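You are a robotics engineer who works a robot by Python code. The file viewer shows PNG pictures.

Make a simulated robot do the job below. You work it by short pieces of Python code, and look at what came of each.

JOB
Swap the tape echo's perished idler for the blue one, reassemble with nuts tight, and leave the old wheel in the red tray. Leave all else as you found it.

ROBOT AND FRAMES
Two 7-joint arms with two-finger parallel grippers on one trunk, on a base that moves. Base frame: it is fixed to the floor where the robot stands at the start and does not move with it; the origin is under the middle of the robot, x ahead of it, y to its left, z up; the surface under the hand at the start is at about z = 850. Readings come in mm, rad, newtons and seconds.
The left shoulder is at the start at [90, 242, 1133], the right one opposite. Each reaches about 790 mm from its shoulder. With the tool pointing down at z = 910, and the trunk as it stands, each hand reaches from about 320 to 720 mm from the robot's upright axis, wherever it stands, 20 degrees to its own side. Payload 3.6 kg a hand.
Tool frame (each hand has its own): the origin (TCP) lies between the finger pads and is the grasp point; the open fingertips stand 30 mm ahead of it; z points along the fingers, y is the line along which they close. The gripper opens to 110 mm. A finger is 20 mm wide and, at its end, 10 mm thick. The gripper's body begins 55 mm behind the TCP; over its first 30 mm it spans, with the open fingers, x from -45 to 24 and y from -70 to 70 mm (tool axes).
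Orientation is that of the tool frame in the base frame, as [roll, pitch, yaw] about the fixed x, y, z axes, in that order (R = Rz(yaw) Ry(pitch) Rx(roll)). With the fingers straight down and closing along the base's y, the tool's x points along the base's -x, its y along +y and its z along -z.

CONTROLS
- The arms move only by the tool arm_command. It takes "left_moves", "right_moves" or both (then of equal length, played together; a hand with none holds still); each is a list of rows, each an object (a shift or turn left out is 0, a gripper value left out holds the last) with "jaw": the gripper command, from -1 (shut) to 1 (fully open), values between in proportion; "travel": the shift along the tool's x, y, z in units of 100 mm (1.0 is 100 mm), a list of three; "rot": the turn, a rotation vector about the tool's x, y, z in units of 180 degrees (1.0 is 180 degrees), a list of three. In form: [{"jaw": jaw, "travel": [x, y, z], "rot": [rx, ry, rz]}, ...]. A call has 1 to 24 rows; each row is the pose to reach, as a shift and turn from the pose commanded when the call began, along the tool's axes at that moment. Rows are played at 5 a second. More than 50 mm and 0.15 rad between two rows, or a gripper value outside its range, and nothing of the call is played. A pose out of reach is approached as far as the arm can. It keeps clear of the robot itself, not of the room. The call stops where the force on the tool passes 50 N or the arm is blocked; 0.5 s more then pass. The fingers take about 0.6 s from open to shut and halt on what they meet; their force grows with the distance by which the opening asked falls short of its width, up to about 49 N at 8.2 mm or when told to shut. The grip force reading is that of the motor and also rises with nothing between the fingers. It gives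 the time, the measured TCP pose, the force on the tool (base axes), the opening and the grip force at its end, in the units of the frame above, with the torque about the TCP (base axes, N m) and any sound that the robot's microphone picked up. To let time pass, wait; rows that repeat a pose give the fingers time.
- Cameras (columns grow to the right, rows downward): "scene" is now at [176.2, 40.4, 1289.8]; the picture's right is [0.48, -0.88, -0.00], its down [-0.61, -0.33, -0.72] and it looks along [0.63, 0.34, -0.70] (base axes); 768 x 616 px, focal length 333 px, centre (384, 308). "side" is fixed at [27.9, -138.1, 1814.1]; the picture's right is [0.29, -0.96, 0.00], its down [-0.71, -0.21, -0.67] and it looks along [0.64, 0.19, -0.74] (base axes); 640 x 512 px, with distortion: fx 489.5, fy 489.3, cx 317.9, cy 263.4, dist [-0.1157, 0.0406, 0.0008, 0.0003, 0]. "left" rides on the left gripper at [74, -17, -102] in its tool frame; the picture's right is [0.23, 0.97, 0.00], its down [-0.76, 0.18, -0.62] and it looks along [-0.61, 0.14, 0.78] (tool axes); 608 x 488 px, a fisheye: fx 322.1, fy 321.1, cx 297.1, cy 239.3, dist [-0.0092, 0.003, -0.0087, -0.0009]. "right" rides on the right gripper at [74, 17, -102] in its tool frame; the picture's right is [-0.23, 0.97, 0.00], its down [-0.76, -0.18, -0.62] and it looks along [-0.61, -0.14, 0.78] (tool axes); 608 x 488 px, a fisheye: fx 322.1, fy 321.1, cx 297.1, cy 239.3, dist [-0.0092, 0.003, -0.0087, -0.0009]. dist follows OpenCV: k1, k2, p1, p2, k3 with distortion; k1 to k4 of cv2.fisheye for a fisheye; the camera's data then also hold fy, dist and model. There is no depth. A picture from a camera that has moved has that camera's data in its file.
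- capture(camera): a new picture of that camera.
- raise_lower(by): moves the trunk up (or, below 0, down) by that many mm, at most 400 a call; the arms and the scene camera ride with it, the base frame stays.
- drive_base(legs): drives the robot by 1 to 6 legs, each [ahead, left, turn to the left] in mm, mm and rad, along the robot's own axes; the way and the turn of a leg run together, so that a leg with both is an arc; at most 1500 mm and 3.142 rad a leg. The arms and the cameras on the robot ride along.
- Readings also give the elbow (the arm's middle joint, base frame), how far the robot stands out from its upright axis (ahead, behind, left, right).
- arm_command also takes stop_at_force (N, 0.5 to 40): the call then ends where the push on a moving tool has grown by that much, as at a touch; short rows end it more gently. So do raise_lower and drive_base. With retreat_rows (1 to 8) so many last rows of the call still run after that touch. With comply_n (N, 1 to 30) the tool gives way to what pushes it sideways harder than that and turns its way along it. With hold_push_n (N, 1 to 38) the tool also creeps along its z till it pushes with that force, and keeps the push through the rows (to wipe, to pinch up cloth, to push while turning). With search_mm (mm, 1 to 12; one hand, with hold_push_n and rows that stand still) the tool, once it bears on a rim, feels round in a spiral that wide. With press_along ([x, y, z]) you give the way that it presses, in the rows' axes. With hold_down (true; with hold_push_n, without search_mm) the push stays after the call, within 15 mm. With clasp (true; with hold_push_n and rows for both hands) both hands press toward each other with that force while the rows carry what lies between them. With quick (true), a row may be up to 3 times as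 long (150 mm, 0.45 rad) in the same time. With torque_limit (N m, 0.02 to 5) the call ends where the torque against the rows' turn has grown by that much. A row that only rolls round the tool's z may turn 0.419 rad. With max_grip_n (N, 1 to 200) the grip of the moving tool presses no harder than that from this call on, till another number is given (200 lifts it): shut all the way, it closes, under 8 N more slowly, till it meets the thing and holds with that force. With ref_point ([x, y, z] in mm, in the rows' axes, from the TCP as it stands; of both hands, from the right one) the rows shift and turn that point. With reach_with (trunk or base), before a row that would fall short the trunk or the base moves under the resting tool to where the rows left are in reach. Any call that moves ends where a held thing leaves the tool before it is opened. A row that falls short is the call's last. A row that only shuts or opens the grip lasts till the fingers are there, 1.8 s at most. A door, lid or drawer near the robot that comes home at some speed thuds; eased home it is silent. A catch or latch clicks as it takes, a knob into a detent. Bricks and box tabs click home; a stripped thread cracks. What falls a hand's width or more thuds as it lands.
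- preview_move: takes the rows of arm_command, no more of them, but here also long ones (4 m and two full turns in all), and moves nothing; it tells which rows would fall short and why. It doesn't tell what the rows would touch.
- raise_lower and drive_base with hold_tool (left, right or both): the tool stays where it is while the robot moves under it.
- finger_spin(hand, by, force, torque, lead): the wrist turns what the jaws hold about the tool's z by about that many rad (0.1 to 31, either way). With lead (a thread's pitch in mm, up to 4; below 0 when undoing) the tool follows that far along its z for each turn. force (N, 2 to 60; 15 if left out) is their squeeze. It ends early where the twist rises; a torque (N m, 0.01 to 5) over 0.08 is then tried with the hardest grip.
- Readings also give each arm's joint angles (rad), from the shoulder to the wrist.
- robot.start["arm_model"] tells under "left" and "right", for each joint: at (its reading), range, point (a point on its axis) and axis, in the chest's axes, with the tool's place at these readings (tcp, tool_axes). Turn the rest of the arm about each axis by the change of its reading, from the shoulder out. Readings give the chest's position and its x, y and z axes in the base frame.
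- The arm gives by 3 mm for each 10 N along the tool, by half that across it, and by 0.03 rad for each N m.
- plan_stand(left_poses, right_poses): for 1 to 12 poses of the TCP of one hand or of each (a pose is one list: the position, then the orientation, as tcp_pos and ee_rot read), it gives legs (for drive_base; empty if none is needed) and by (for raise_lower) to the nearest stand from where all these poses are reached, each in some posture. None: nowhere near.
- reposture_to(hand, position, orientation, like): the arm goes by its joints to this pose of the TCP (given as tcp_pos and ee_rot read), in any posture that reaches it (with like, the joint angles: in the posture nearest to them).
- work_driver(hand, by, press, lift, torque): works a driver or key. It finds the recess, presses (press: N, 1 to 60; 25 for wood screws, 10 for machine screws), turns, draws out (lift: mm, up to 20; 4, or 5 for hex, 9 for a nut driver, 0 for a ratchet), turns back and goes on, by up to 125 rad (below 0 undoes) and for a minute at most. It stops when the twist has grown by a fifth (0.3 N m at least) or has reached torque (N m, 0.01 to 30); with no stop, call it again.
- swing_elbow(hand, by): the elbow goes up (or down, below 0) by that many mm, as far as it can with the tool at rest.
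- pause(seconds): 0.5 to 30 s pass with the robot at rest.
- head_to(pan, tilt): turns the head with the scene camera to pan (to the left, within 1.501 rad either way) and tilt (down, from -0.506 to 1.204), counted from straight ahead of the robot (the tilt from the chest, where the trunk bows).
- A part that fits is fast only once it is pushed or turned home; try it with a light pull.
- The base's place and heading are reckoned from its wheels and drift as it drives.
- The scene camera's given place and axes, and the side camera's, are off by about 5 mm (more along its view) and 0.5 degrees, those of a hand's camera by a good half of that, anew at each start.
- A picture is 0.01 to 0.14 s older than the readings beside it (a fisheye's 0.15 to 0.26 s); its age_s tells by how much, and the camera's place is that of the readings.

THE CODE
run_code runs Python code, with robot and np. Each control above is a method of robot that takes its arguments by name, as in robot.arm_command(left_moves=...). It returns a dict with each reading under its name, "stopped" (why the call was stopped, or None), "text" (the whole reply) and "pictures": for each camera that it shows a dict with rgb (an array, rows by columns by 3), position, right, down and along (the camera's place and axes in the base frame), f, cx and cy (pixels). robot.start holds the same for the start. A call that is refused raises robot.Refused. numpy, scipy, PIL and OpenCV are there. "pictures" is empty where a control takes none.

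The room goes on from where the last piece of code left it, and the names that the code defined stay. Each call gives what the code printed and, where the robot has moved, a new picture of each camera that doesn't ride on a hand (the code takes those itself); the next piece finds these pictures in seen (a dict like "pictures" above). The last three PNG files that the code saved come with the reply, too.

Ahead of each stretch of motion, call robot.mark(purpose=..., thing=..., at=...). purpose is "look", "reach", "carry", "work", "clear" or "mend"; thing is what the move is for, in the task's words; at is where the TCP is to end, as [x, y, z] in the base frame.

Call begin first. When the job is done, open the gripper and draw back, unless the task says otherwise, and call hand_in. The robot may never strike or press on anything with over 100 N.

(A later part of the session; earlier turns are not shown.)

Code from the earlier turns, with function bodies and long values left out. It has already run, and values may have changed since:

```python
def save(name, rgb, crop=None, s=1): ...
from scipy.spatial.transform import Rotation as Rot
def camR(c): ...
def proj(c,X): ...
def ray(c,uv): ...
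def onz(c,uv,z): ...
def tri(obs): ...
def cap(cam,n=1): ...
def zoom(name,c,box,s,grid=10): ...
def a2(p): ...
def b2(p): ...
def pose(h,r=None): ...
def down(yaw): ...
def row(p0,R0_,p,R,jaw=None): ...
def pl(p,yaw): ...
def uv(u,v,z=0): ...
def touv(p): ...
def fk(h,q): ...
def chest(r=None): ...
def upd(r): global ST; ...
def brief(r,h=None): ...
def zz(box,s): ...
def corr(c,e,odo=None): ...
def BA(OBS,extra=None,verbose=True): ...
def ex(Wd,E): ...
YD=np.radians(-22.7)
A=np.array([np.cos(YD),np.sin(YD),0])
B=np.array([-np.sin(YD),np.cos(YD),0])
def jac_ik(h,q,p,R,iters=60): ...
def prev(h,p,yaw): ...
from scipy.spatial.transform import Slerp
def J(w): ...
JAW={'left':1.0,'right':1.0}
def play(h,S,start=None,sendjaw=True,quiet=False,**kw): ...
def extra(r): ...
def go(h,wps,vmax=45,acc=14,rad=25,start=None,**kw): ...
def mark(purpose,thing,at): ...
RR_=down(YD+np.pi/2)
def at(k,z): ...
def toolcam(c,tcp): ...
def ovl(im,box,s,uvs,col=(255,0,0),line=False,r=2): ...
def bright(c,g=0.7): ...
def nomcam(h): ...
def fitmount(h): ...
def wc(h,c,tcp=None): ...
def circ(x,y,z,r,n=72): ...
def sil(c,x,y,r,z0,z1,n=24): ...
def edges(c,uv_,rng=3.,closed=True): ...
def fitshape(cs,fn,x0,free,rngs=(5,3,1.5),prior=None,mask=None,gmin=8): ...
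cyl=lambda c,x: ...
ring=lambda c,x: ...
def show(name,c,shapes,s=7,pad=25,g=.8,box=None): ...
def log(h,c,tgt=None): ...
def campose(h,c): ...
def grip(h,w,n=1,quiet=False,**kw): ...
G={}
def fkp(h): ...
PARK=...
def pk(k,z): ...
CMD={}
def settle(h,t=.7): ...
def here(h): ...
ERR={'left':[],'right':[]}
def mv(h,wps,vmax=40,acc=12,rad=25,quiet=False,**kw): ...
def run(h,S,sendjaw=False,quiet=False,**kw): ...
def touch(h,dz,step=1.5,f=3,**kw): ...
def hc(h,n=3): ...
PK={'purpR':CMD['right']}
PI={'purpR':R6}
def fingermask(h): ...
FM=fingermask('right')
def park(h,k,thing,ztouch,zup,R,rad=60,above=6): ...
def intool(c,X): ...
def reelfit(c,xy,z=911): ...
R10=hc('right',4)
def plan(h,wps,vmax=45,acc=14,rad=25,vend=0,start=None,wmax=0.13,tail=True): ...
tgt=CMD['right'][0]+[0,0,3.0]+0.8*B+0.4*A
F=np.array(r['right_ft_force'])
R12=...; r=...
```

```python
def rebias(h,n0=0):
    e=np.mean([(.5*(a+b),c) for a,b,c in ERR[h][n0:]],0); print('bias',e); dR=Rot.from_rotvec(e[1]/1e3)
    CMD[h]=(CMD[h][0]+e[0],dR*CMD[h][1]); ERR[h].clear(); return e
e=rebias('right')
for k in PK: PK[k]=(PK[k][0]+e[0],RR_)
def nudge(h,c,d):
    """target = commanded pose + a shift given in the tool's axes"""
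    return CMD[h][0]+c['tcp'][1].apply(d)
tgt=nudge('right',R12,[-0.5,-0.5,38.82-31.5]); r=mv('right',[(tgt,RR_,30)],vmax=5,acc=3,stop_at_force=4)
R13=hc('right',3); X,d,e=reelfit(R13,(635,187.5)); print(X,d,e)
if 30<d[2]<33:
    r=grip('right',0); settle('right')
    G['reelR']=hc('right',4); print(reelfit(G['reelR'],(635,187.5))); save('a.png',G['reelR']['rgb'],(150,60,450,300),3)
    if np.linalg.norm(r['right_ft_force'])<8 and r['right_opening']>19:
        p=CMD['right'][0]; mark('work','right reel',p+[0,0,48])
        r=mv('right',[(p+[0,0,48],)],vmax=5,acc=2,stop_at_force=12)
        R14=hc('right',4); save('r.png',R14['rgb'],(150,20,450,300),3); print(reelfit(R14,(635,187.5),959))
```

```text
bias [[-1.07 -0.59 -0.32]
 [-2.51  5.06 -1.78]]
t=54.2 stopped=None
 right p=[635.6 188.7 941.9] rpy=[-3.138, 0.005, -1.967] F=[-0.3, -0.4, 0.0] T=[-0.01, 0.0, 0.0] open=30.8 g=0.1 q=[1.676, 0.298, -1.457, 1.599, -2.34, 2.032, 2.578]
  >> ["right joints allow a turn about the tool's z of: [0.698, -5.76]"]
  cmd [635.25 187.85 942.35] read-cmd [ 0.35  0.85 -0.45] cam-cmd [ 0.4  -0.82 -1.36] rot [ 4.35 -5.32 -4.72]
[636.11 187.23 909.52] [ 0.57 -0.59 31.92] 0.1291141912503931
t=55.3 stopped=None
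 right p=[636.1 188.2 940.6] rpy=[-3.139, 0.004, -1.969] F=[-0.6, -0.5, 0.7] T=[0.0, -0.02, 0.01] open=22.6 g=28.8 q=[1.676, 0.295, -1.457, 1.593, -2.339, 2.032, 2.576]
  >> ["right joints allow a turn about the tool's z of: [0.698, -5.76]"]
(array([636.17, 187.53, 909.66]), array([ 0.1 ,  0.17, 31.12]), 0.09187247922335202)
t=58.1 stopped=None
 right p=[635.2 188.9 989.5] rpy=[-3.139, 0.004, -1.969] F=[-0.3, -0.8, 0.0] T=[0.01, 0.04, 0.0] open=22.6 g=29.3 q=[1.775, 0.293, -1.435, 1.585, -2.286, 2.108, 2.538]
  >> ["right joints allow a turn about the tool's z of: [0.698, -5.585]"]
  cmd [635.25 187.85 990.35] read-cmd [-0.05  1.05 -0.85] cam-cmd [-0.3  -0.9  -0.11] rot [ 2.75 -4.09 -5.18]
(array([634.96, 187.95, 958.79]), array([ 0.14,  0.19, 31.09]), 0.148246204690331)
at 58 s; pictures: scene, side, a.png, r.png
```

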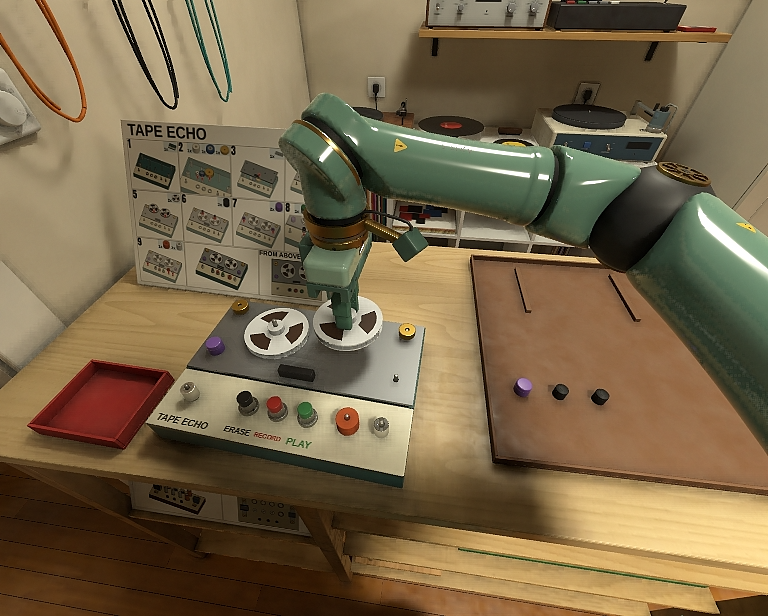

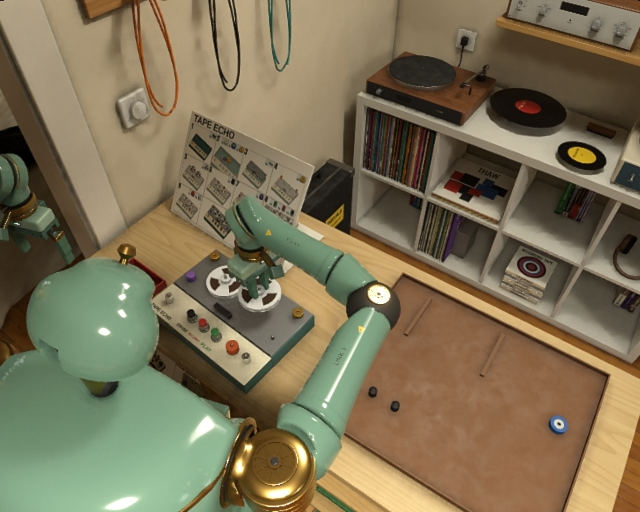

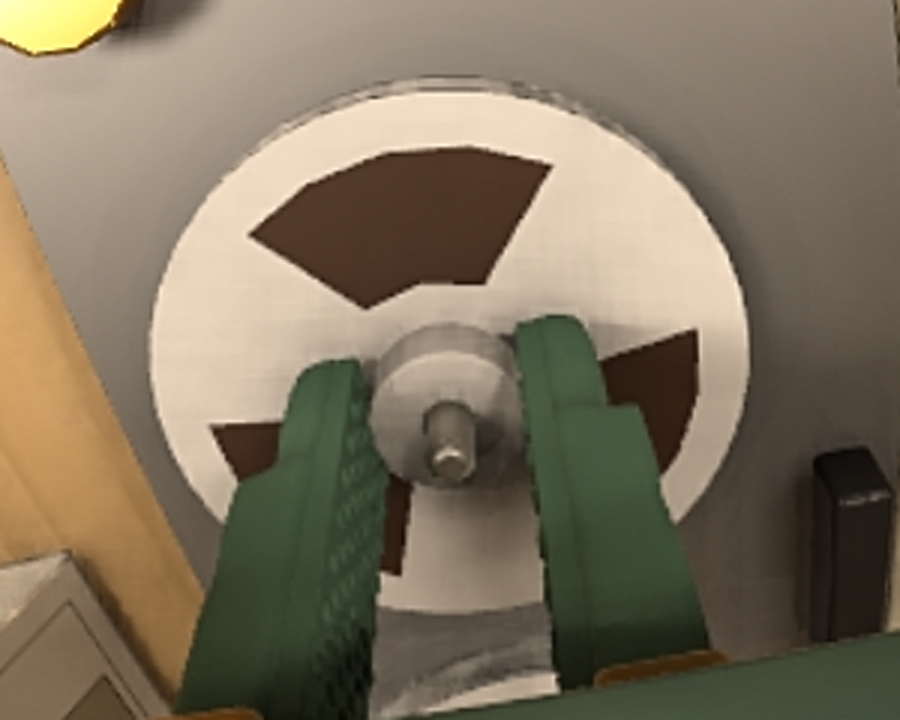

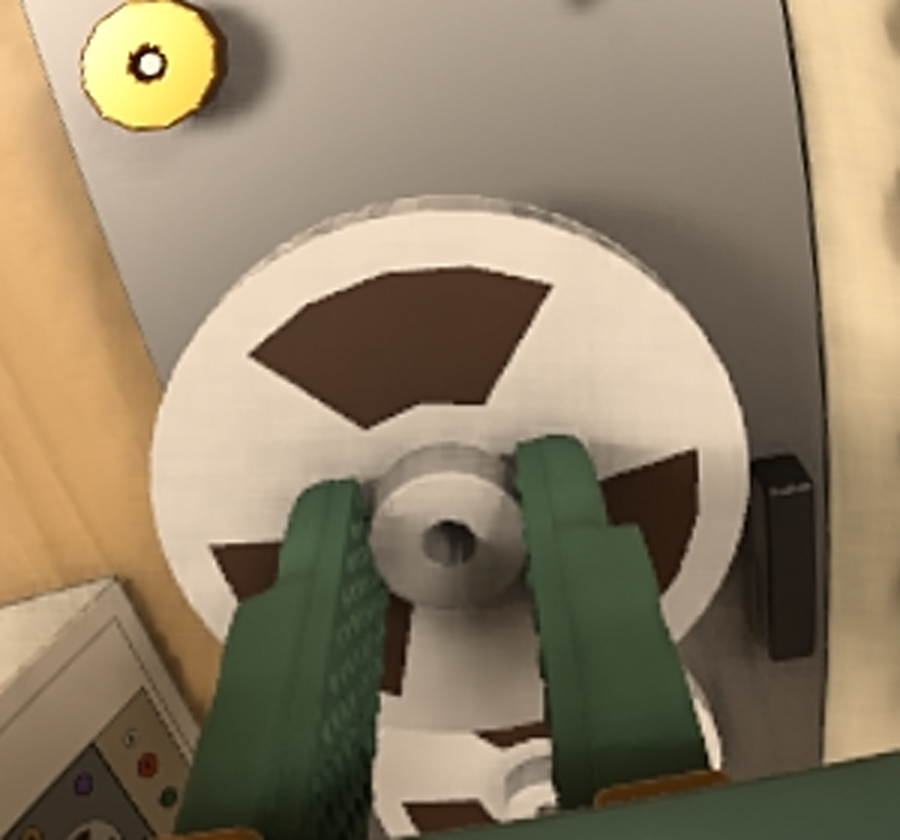

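```python
r=park('right','reelR','right reel',897,990,RR_,above=6)
print(reelfit(PI['reelR'],PARK['reelR'][:2],866)); save('a.png',PI['reelR']['rgb'],(100,40,500,320),2)
if r['stopped'] and r['right_ft_force'][2]>0.3:
    p=CMD['right'][0]; mark('clear','right reel',p+[0,0,40]); grip('right',34,quiet=True)
    t=np.array([680.0,295.2,0]); mark('reach','left reel',t+[0,0,941])
    r=mv('right',[(p+[0,0,100],RR_),(t+[0,0,997],RR_,36),(t+[0,0,950],)],rad=[70,25])
    R15=hc('right',4); save('r.png',R15['rgb'],(150,60,450,300),3); print(reelfit(R15,(680,295.2)))
```

```text
t=63.1 stopped=stopped in row 6 (right hand): the force on the tool changed by as much as was asked; the commanded pose now lies on the row's line, as far along as the tool got
 right p=[614.3 -99.5 896.1] rpy=[-3.138, 0.005, -1.969] F=[0.0, -0.1, -1.0] T=[0.01, 0.0, 0.0] open=22.6 g=29.4 q=[1.571, 1.094, -1.473, 1.866, -2.26, 1.838, 2.157]
  >> ["right joints allow a turn about the tool's z of: [0.873, -5.236]", "stopped in row 6 (right hand): the force on the tool changed by as much as was asked; the commanded pose now lies on the row's line, as far along as the tool got"]
  cmd [613.79 -99.53 896.1 ] read-cmd [0.51 0.03 0.  ] cam-cmd [ 0.32 -1.65  0.68] rot [ 3.39 -4.12 -2.83]
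(array([ 614.15, -100.33,  865.46]), array([ 0.16,  0.15, 30.98]), 0.13566400113891805)
at 63 s; pictures: scene, side, a.png
```

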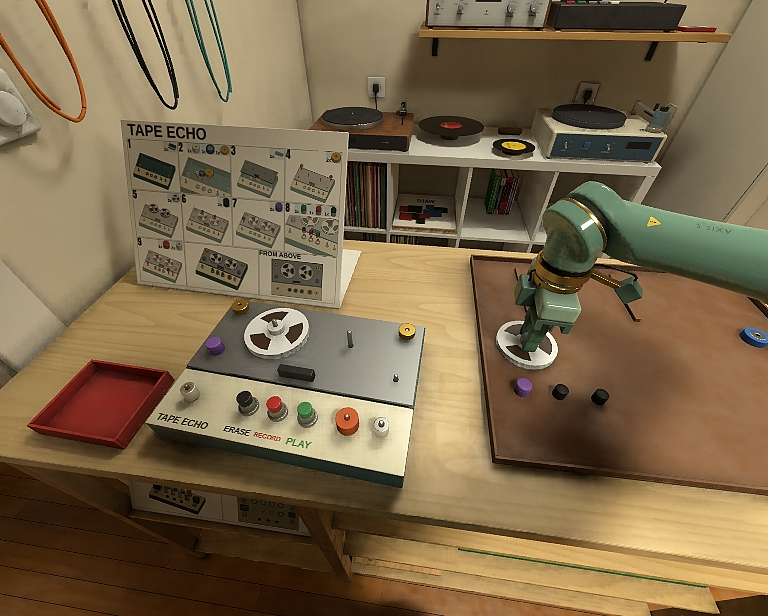

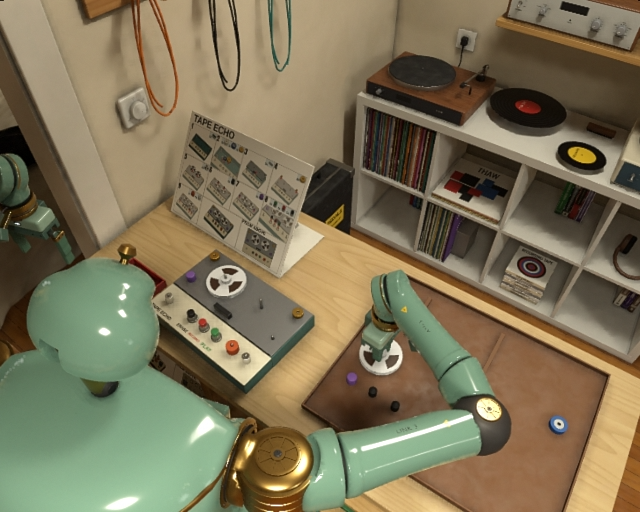

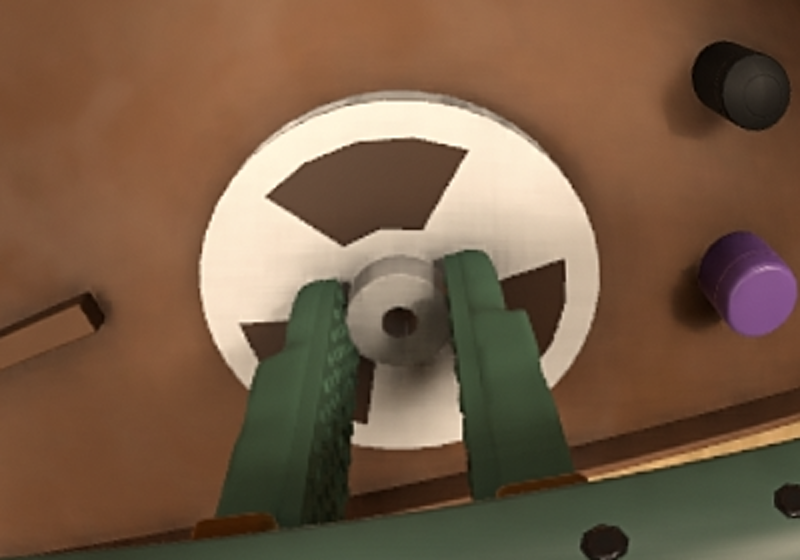

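```python
p=CMD['right'][0]; mark('clear','right reel',p+[0,0,40]); grip('right',34,quiet=True)
t=np.array([680.0,295.2,0]); mark('reach','left reel',t+[0,0,941])
r=mv('right',[(p+[0,0,100],RR_),(t+[0,0,997],RR_,36),(t+[0,0,950],)],rad=[70,25])
R15=hc('right',4); save('r.png',R15['rgb'],(150,60,450,300),3); X,d,e=reelfit(R15,(680,295.2)); print(X,d,e)
if np.hypot(d[0],d[1])<3 and 36<d[2]<44:
    tgt=nudge('right',R15,[d[0],d[1],d[2]-31.6]); r=mv('right',[(tgt,RR_,30)],vmax=5,acc=3,stop_at_force=4)
    R16=hc('right',3); X,d,e=reelfit(R16,(680,295.2)); print(X,d,e)
    if 30<d[2]<33:
        r=grip('right',0); settle('right')
        G['reelL']=hc('right',4); print(reelfit(G['reelL'],(680,295.2))); save('a.png',G['reelL']['rgb'],(150,60,450,300),3)
        if np.linalg.norm(r['right_ft_force'])<8 and r['right_opening']>19:
            p=CMD['right'][0]; mark('work','left reel',p+[0,0,48])
            r=mv('right',[(p+[0,0,48],)],vmax=5,acc=2,stop_at_force=12)
            R17=hc('right',4); save('b.png',R17['rgb'],(150,20,450,300),3); print(reelfit(R17,(680,295.2),959))
```

```text
t=67.9 stopped=None
 right p=[680.8 296.5 949. ] rpy=[-3.138, 0.005, -1.973] F=[0.0, -1.1, -0.5] T=[-0.05, 0.01, 0.04] open=34.8 g=0.1 q=[1.723, -0.119, -1.464, 1.005, -2.337, 2.005, 2.423]
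  >> ["right joints allow a turn about the tool's z of: [0.698, -5.411]"]
  cmd [680.  295.2 950. ] read-cmd [ 0.8  1.3 -1. ] cam-cmd [-0.84  0.64 -0.51] rot [ 3.67 -6.12 -5.16]
[679.68 295.58 908.92] [ 0.88  0.2  40.32] 0.18811698613093225
t=69.1 stopped=None
 right p=[679.7 294.7 943.9] rpy=[-3.137, 0.003, -1.969] F=[0.7, 0.9, -0.5] T=[0.0, 0.01, 0.03] open=30.8 g=0.0 q=[1.707, -0.112, -1.466, 1.018, -2.342, 1.995, 2.431]
  >> ["right joints allow a turn about the tool's z of: [0.698, -5.585]"]
  cmd [679.53 294.5  941.28] read-cmd [0.17 0.2  2.62] cam-cmd [ 0.45 -0.44  0.39] rot [ 2.72 -4.54 -4.83]
[679.57 295.25 909.28] [-0.57  0.71 33.5 ] 0.09998204144286185
at 69 s; pictures: scene, side, r.png
```

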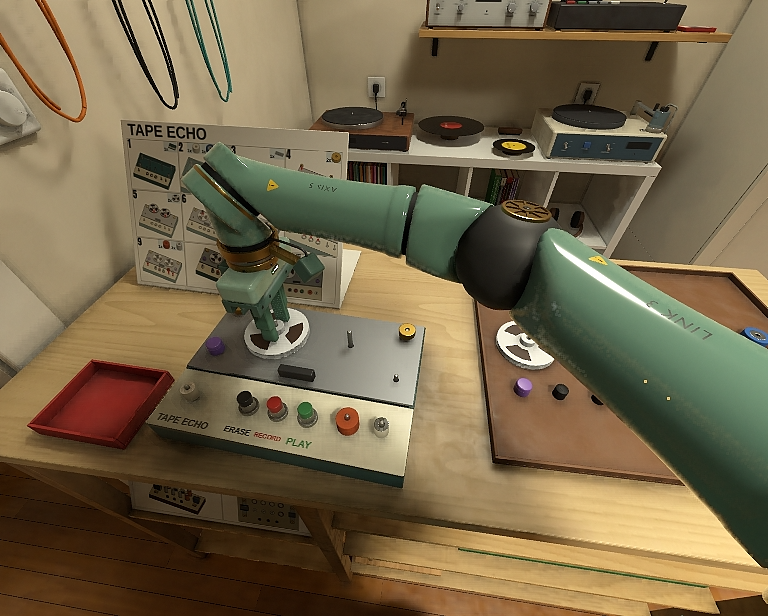

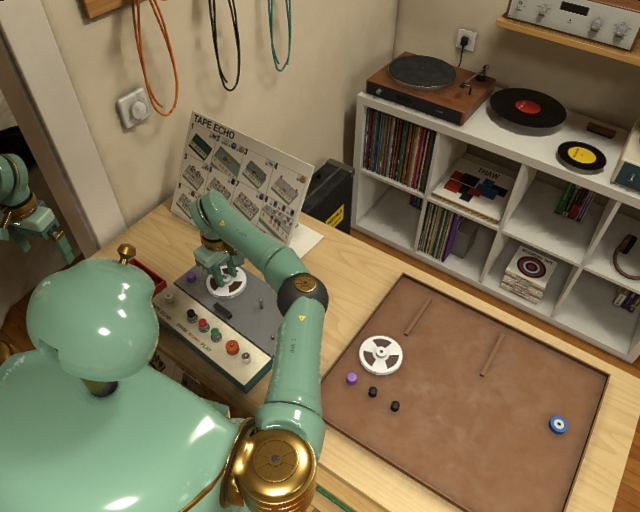

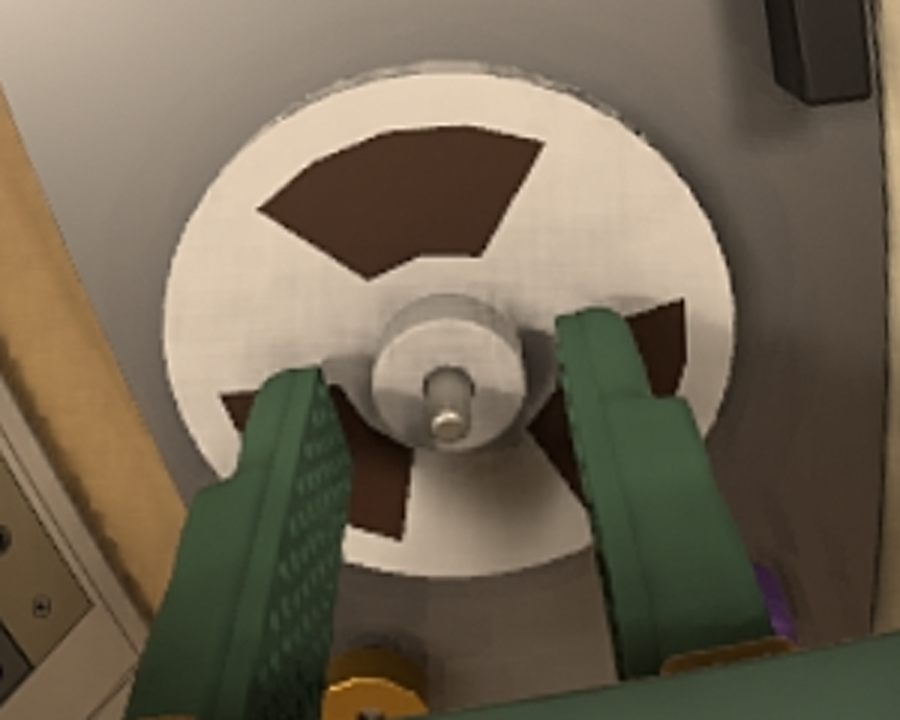

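```python
def closeat(h,tgt,w=0,n=3,**kw):
    p,R=CMD[h]; S=[(p+(tgt-p)*min(1,(i+1)/max(n-1,1)),R,J(w) if i>0 else JAW[h]) for i in range(n)]+[(np.array(tgt),R,J(w))]
    return run(h,S,True,**kw)
r=closeat('right',nudge('right',R16,[-0.2,0.3,1.0]))
G['reelL']=hc('right',4); X,d,e=reelfit(G['reelL'],(680,295.2)); print(X,d); save('a.png',G['reelL']['rgb'],(150,60,450,300),3)
if np.linalg.norm(r['right_ft_force'])<8 and 19<r['right_opening']<24 and r['right_grip_force']>20 and d[2]<33.5:
    p=CMD['right'][0]; mark('work','left reel',p+[0,0,49])
    r=mv('right',[(p+[0,0,49],)],vmax=5,acc=2,stop_at_force=12)
    R17=hc('right',4); save('b.png',R17['rgb'],(150,20,450,300),3); print(reelfit(R17,(680,295.2),959))
```

```text
t=70.5 stopped=None
 right p=[678.  295.2 941.8] rpy=[-3.138, 0.003, -1.97] F=[0.4, -0.2, 1.9] T=[0.07, 0.01, 0.0] open=23.1 g=29.4 q=[1.705, -0.112, -1.468, 1.019, -2.342, 1.993, 2.435]
  >> ["right joints allow a turn about the tool's z of: [0.698, -5.585]"]
  cmd [679.33 294.8  940.28] read-cmd [-1.33  0.4   1.52] cam-cmd [ 0.14 -1.04  0.87] rot [ 2.2  -4.93 -5.87]
[679.06 295.34 909.99] [-0.81  0.15 31.48]
t=73.2 stopped=None
 right p=[678.8 295.  989. ] rpy=[-3.138, 0.003, -1.97] F=[0.1, -0.1, -1.3] T=[-0.01, -0.03, 0.01] open=23.1 g=29.2 q=[1.805, -0.117, -1.457, 1.004, -2.3, 2.068, 2.389]
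  >> ["right joints allow a turn about the tool's z of: [0.873, -5.411]"]
  cmd [679.33 294.8  989.28] read-cmd [-0.53  0.2  -0.28] cam-cmd [ 0.84 -1.13 -0.22] rot [ 2.04 -5.3  -5.24]
(array([679.76, 295.11, 957.54]), array([-0.71,  0.17, 31.49]), 0.17540434318165582)
at 73 s; pictures: scene, side, a.png, b.png
```

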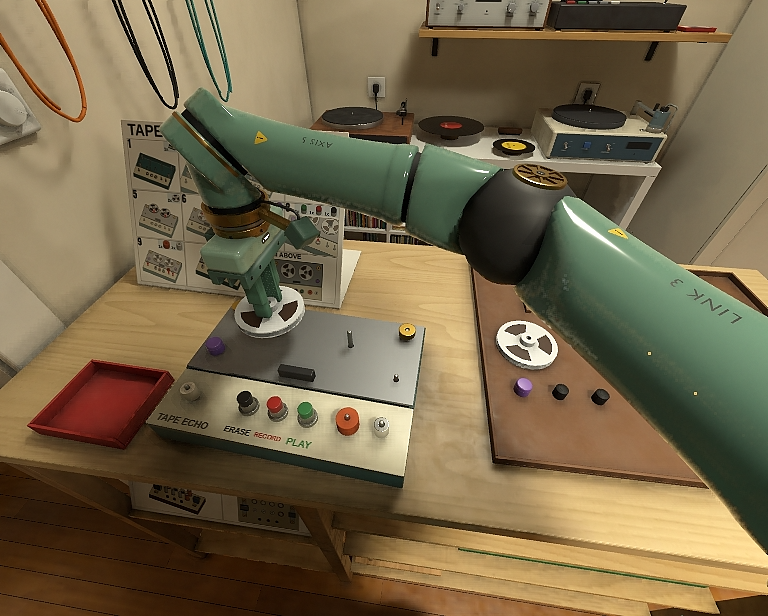

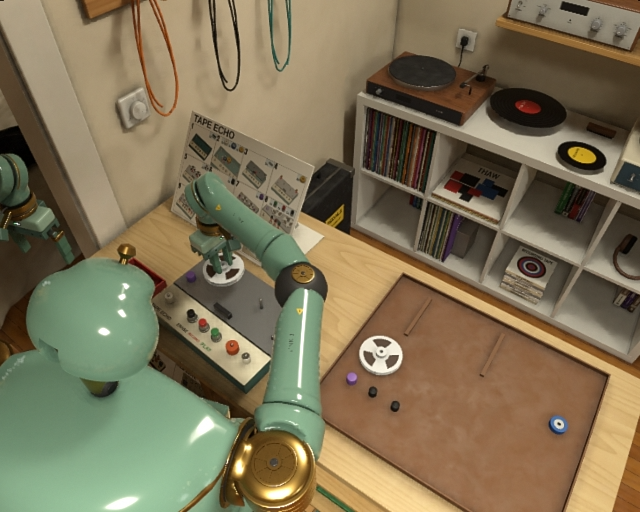

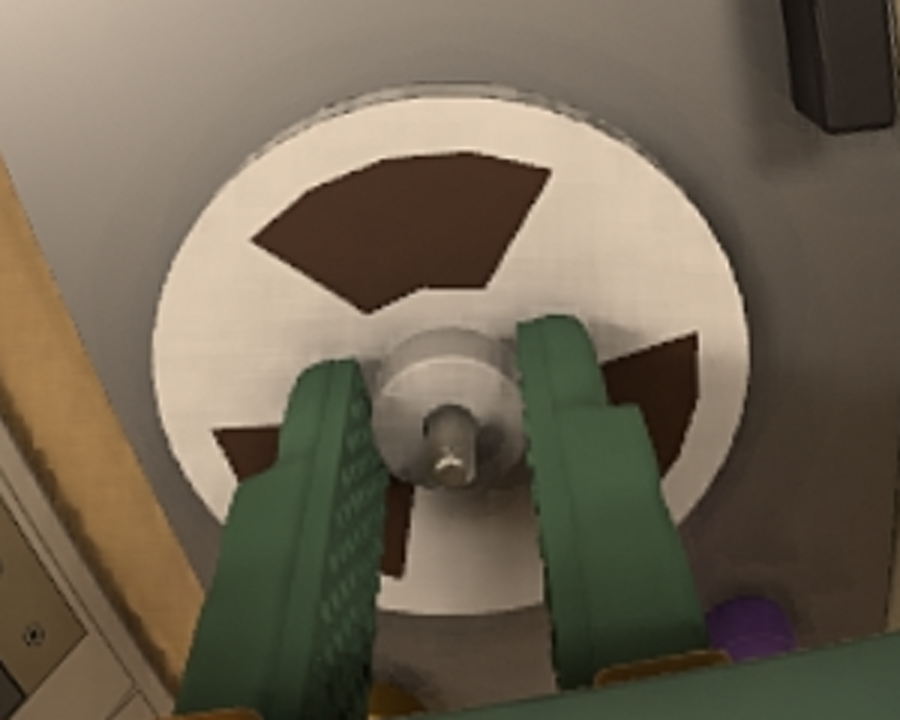

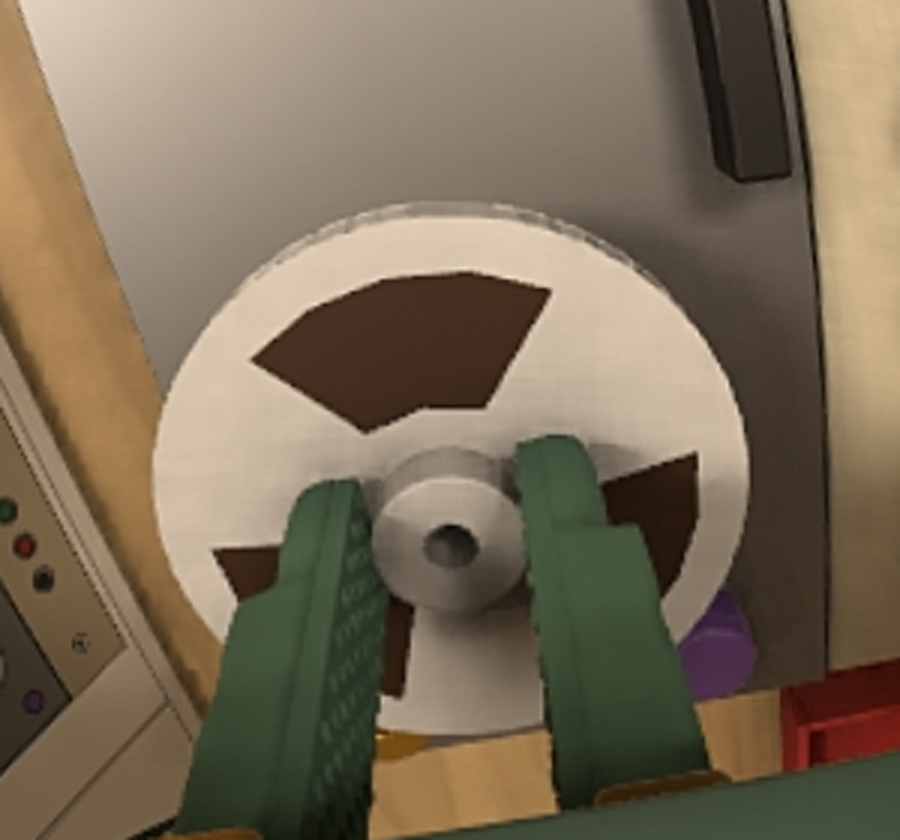

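```python
r=park('right','reelL','left reel',896.5,990,RR_,above=5)
print(reelfit(PI['reelL'],PARK['reelL'][:2],866))
if r['stopped'] and 894<CMD['right'][0][2]<898.5:
    p=CMD['right'][0]; mark('clear','left reel',p+[0,0,40]); grip('right',34,quiet=True)
    t=np.array([638.4,100.6,0]); mark('reach','right brass nut',t+[0,0,934])
    r=mv('right',[(p+[0,0,85],RR_),(t+[0,0,982],RR_,40),(t+[0,0,948],)],rad=[60,22])
    R18=hc('right',5); save('r.png',R18['rgb'],(150,60,450,300),4)
    S3=cap('scene',6); zoom('a.png',S3,(370,290,440,360),10)
    xn,e,_=fitshape(R18,cyl,[*t[:2],12.6,903,913],[0,1,2,3],mask=FM); print(xn,e,R18['tcp'][0])
    show('b.png',R18,[cyl(R18,xn)],s=10,pad=15)
```

```text
t=79.5 stopped=stopped in row 6 (right hand): the force on the tool changed by as much as was asked; the commanded pose now lies on the row's line, as far along as the tool got
 right p=[ 575.7 -211.5  897.5] rpy=[-3.137, 0.004, -1.968] F=[0.8, 0.5, -0.5] T=[0.0, -0.04, 0.01] open=23.1 g=29.5 q=[1.576, 1.382, -1.504, 1.852, -2.182, 1.758, 1.895]
  >> ["right joints allow a turn about the tool's z of: [1.047, -4.887]", "stopped in row 6 (right hand): the force on the tool changed by as much as was asked; the commanded pose now lies on the row's line, as far along as the tool got"]
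  cmd [ 573.93 -212.71  897.5 ] read-cmd [1.77 1.21 0.  ] cam-cmd [ 0.57 -0.34 -1.73] rot [ 3.82 -5.45 -5.46]
(array([ 575.44, -211.4 ,  865.23]), array([-0.79,  0.15, 31.41]), 0.15497659827248303)
t=83.9 stopped=None
 right p=[638.6 101.3 949.5] rpy=[3.138, 0.004, -1.968] F=[0.2, 0.6, -0.1] T=[0.02, 0.0, -0.01] open=40.0 g=0.0 q=[1.674, 0.545, -1.422, 1.733, -2.332, 2.066, 2.445]
  >> ["right joints allow a turn about the tool's z of: [0.873, -5.585]"]
  cmd [638.4 100.6 948. ] read-cmd [0.2 0.7 1.5] cam-cmd [ 0.38 -0.73  0.73] rot [ 2.95 -1.2  -0.74]
[638.45 101.16  12.68 904.05 913.  ] 0.2298906557767444 [638.69 100.58 949.12]
at 84 s; pictures: scene, side, r.png, a.png, b.png
```

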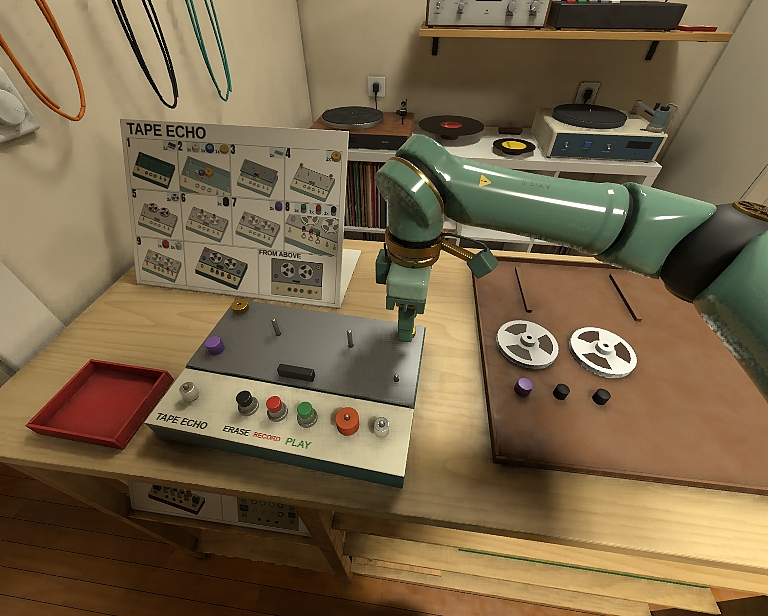

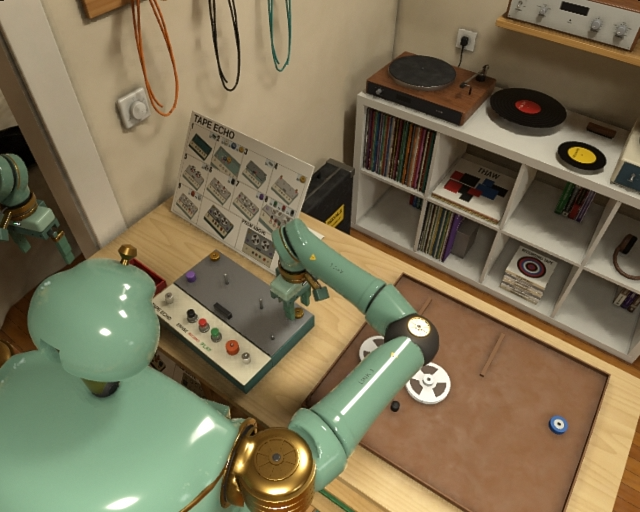

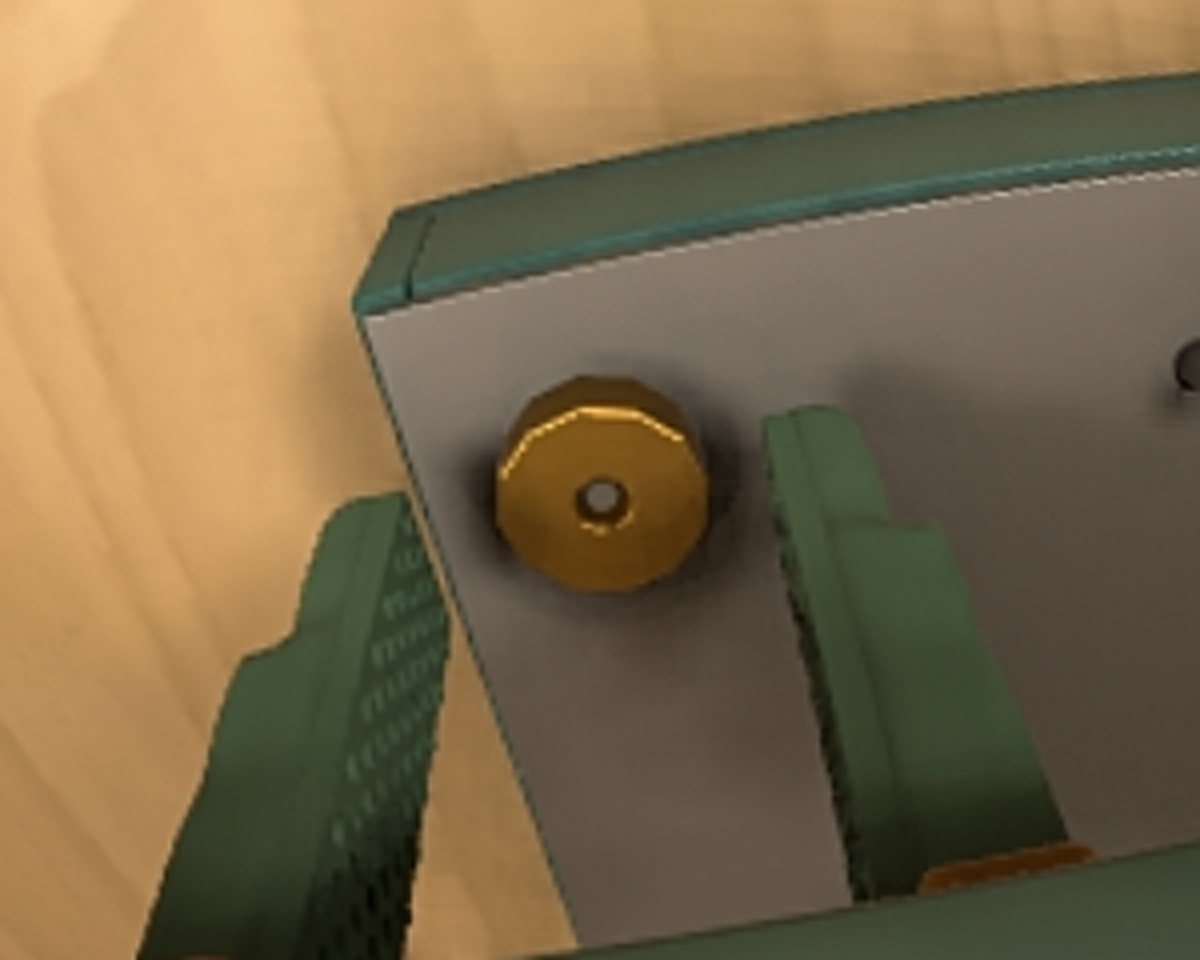

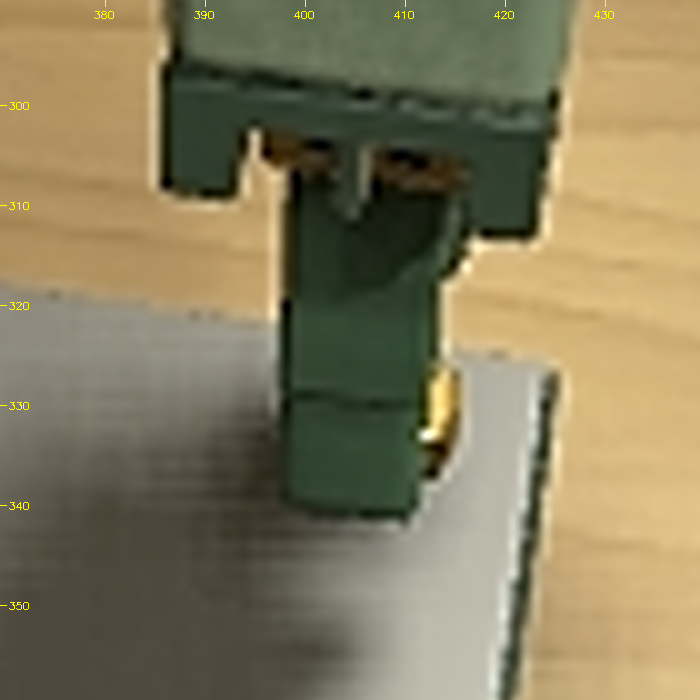

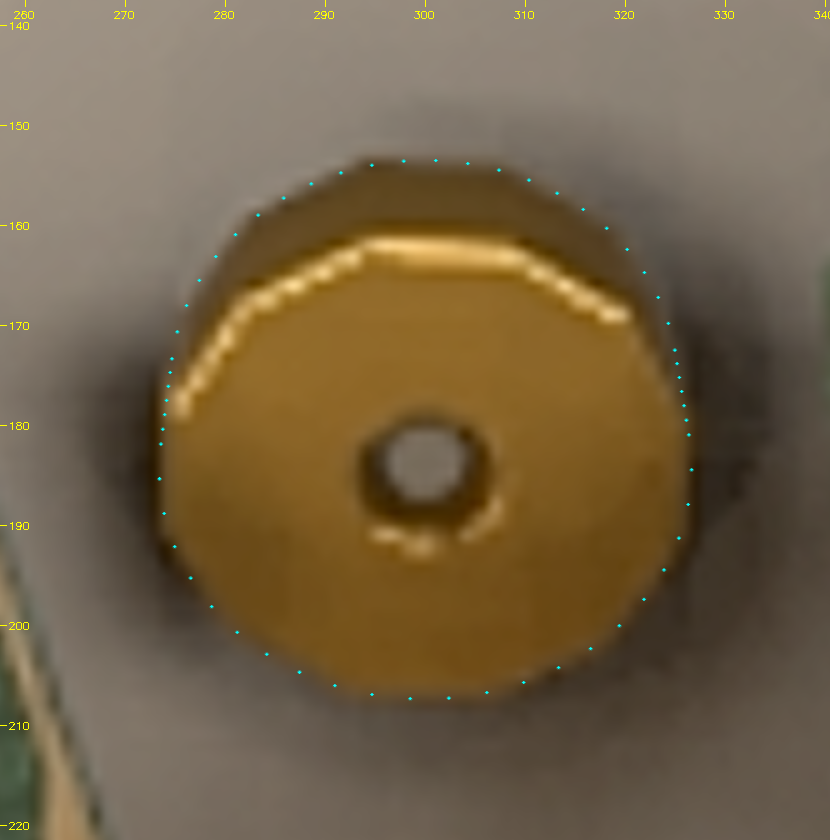

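```python
vs=onz(R18,np.array([(275,179),(282,168),(294.5,162),(308.5,163),(320,169.5)]),913)
ang=np.degrees(np.arctan2(vs[:,1]-xn[1],vs[:,0]-xn[0])); print(ang,ang%30)
flat=(np.mean(ang%30)+15)%30; print('flat normal',flat,'closing dir',(-22.7)%30)
dy=((flat+22.7+15)%30)-15; print(dy)
RN=down(YD+np.pi/2+np.radians(dy))
tgt=np.array([638.3,101.1,933.3]); r=mv('right',[(tgt,RN,34)],vmax=8,acc=4)
R19=hc('right',4); x,e,_=fitshape(R19,cyl,xn,[0,1,2,3],mask=FM); print(x,e,intool(R19,[x[0],x[1],913]))
save('r.png',R19['rgb'],(150,60,450,300),4)
```

```text
[ -52.    -83.53 -113.81 -143.6  -173.03] [8.   6.47 6.19 6.4  6.97]
flat normal 21.807377526198344 closing dir 7.300000000000001
14.50737752619834
t=85.4 stopped=None
 right p=[639.2 101.7 932. ] rpy=[-3.141, 0.001, -1.712] F=[0.6, -0.3, -0.6] T=[0.02, 0.03, 0.0] open=34.5 g=0.1 q=[1.669, 0.546, -1.468, 1.737, -2.311, 2.002, 2.232]
  >> ["right joints allow a turn about the tool's z of: [1.047, -5.411]"]
  cmd [638.3 101.1 933.3] read-cmd [ 0.9  0.6 -1.3] cam-cmd [ 0.68 -0.12 -1.24] rot [ 1.98 -0.88 -0.84]
[638.78 100.88  12.54 903.56 913.  ] 0.22816719961472923 [ 0.53  0.26 19.03]
at 85 s; pictures: scene, side, r.png
```

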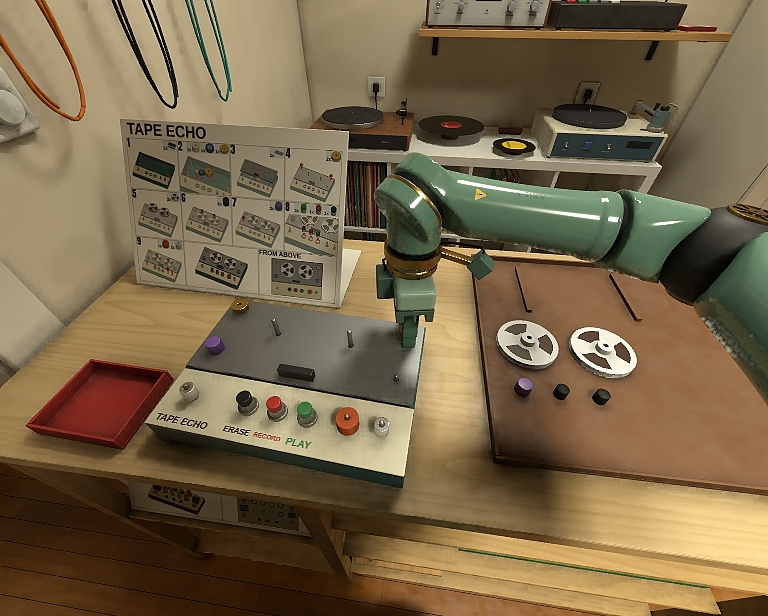

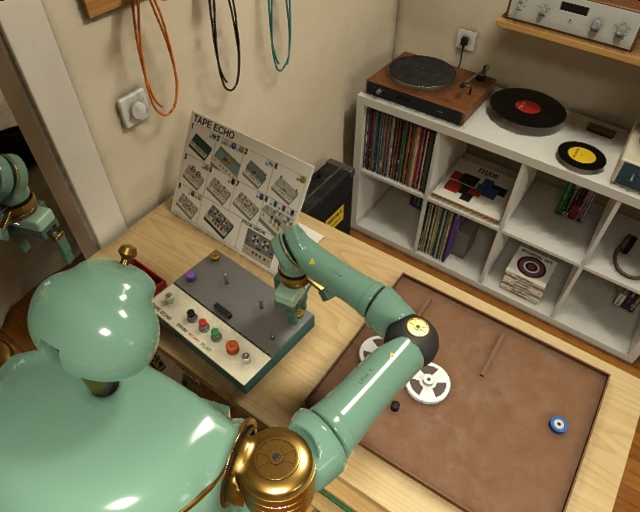

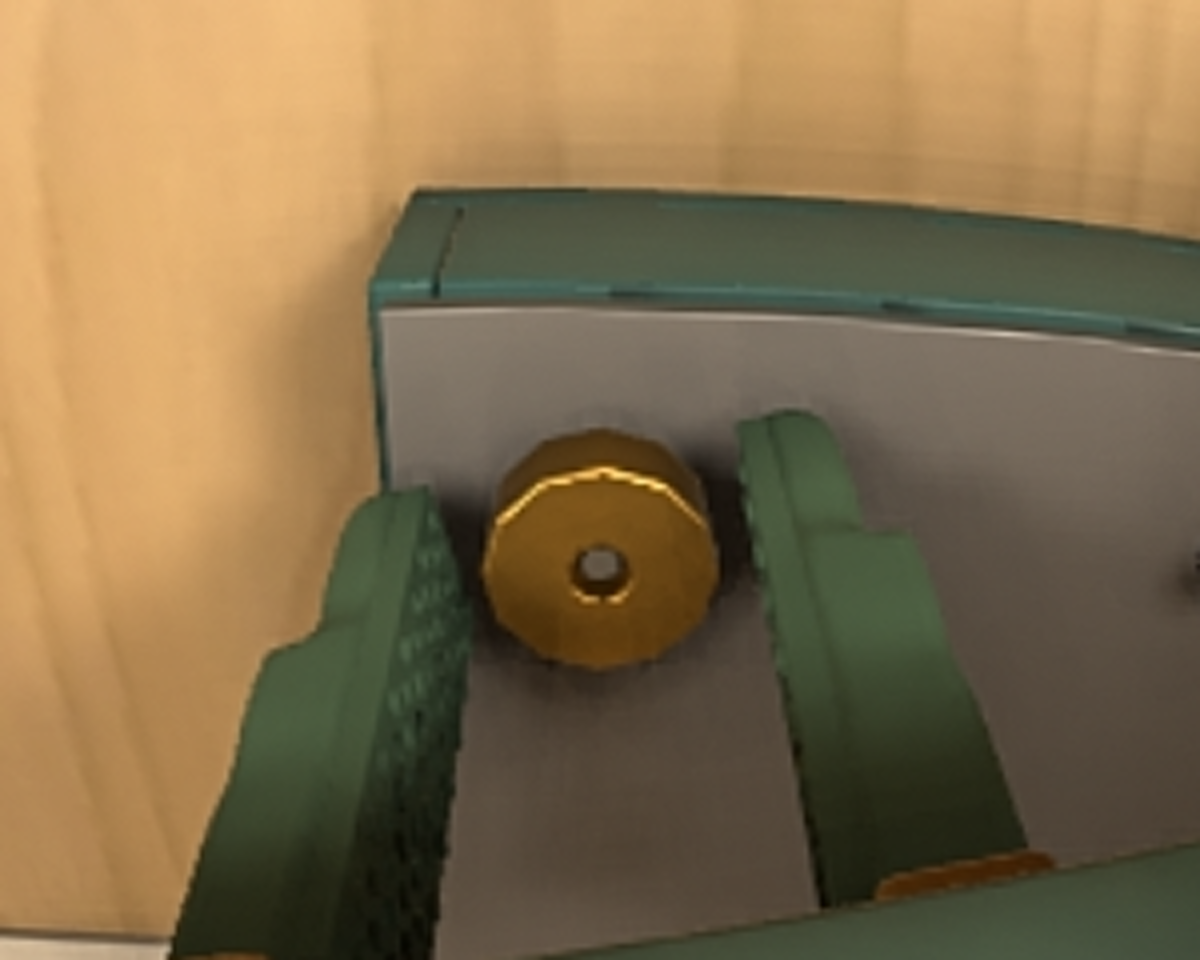

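```python
mark('work','right brass nut',CMD['right'][0])
r=grip('right',0,max_grip_n=200); G['nutR']=hc('right',3)
def twist(h,ang,step=0.03,lead=0,**kw):
    p,R=CMD[h]; n=max(1,int(np.ceil(abs(ang)/step)))
    S=[(p+R.apply([0,0,lead*ang*(i+1)/n/2/np.pi]),R*Rot.from_rotvec([0,0,ang*(i+1)/n]),None) for i in range(n)]
    r=run(h,S,**kw)
    if r['stopped']:
        a=(R.inv()*pose(h)[1]).as_rotvec()[2]; CMD[h]=(CMD[h][0],R*Rot.from_rotvec([0,0,a])); print('  turned',a)
    return r
r=twist('right',-0.06,0.02,torque_limit=0.6)
c=hc('right',2); save('r.png',c['rgb'],(150,60,450,300),4)
```

```text
t=86.0 stopped=None
 right p=[639.1 101.6 932.1] rpy=[-3.141, -0.001, -1.712] F=[-1.5, -0.6, 1.0] T=[-0.01, 0.03, 0.02] open=23.9 g=48.6 q=[1.669, 0.545, -1.468, 1.735, -2.311, 2.002, 2.231]
  >> ["right joints allow a turn about the tool's z of: [1.047, -5.411]"]
t=87.0 stopped=None
 right p=[639.  101.5 932. ] rpy=[-3.138, 0.0, -1.649] F=[-1.4, 1.7, 0.7] T=[-0.02, 0.02, 0.13] open=23.2 g=48.9 q=[1.676, 0.548, -1.477, 1.738, -2.302, 1.991, 2.173]
  >> ["right joints allow a turn about the tool's z of: [1.047, -5.236]"]
  cmd [638.3 101.1 933.3] read-cmd [ 0.7  0.4 -1.3] cam-cmd [ 0.38 -0.29 -0.75] rot [ 1.38 -2.43  4.29]
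at 87 s; pictures: scene, side, r.png
```

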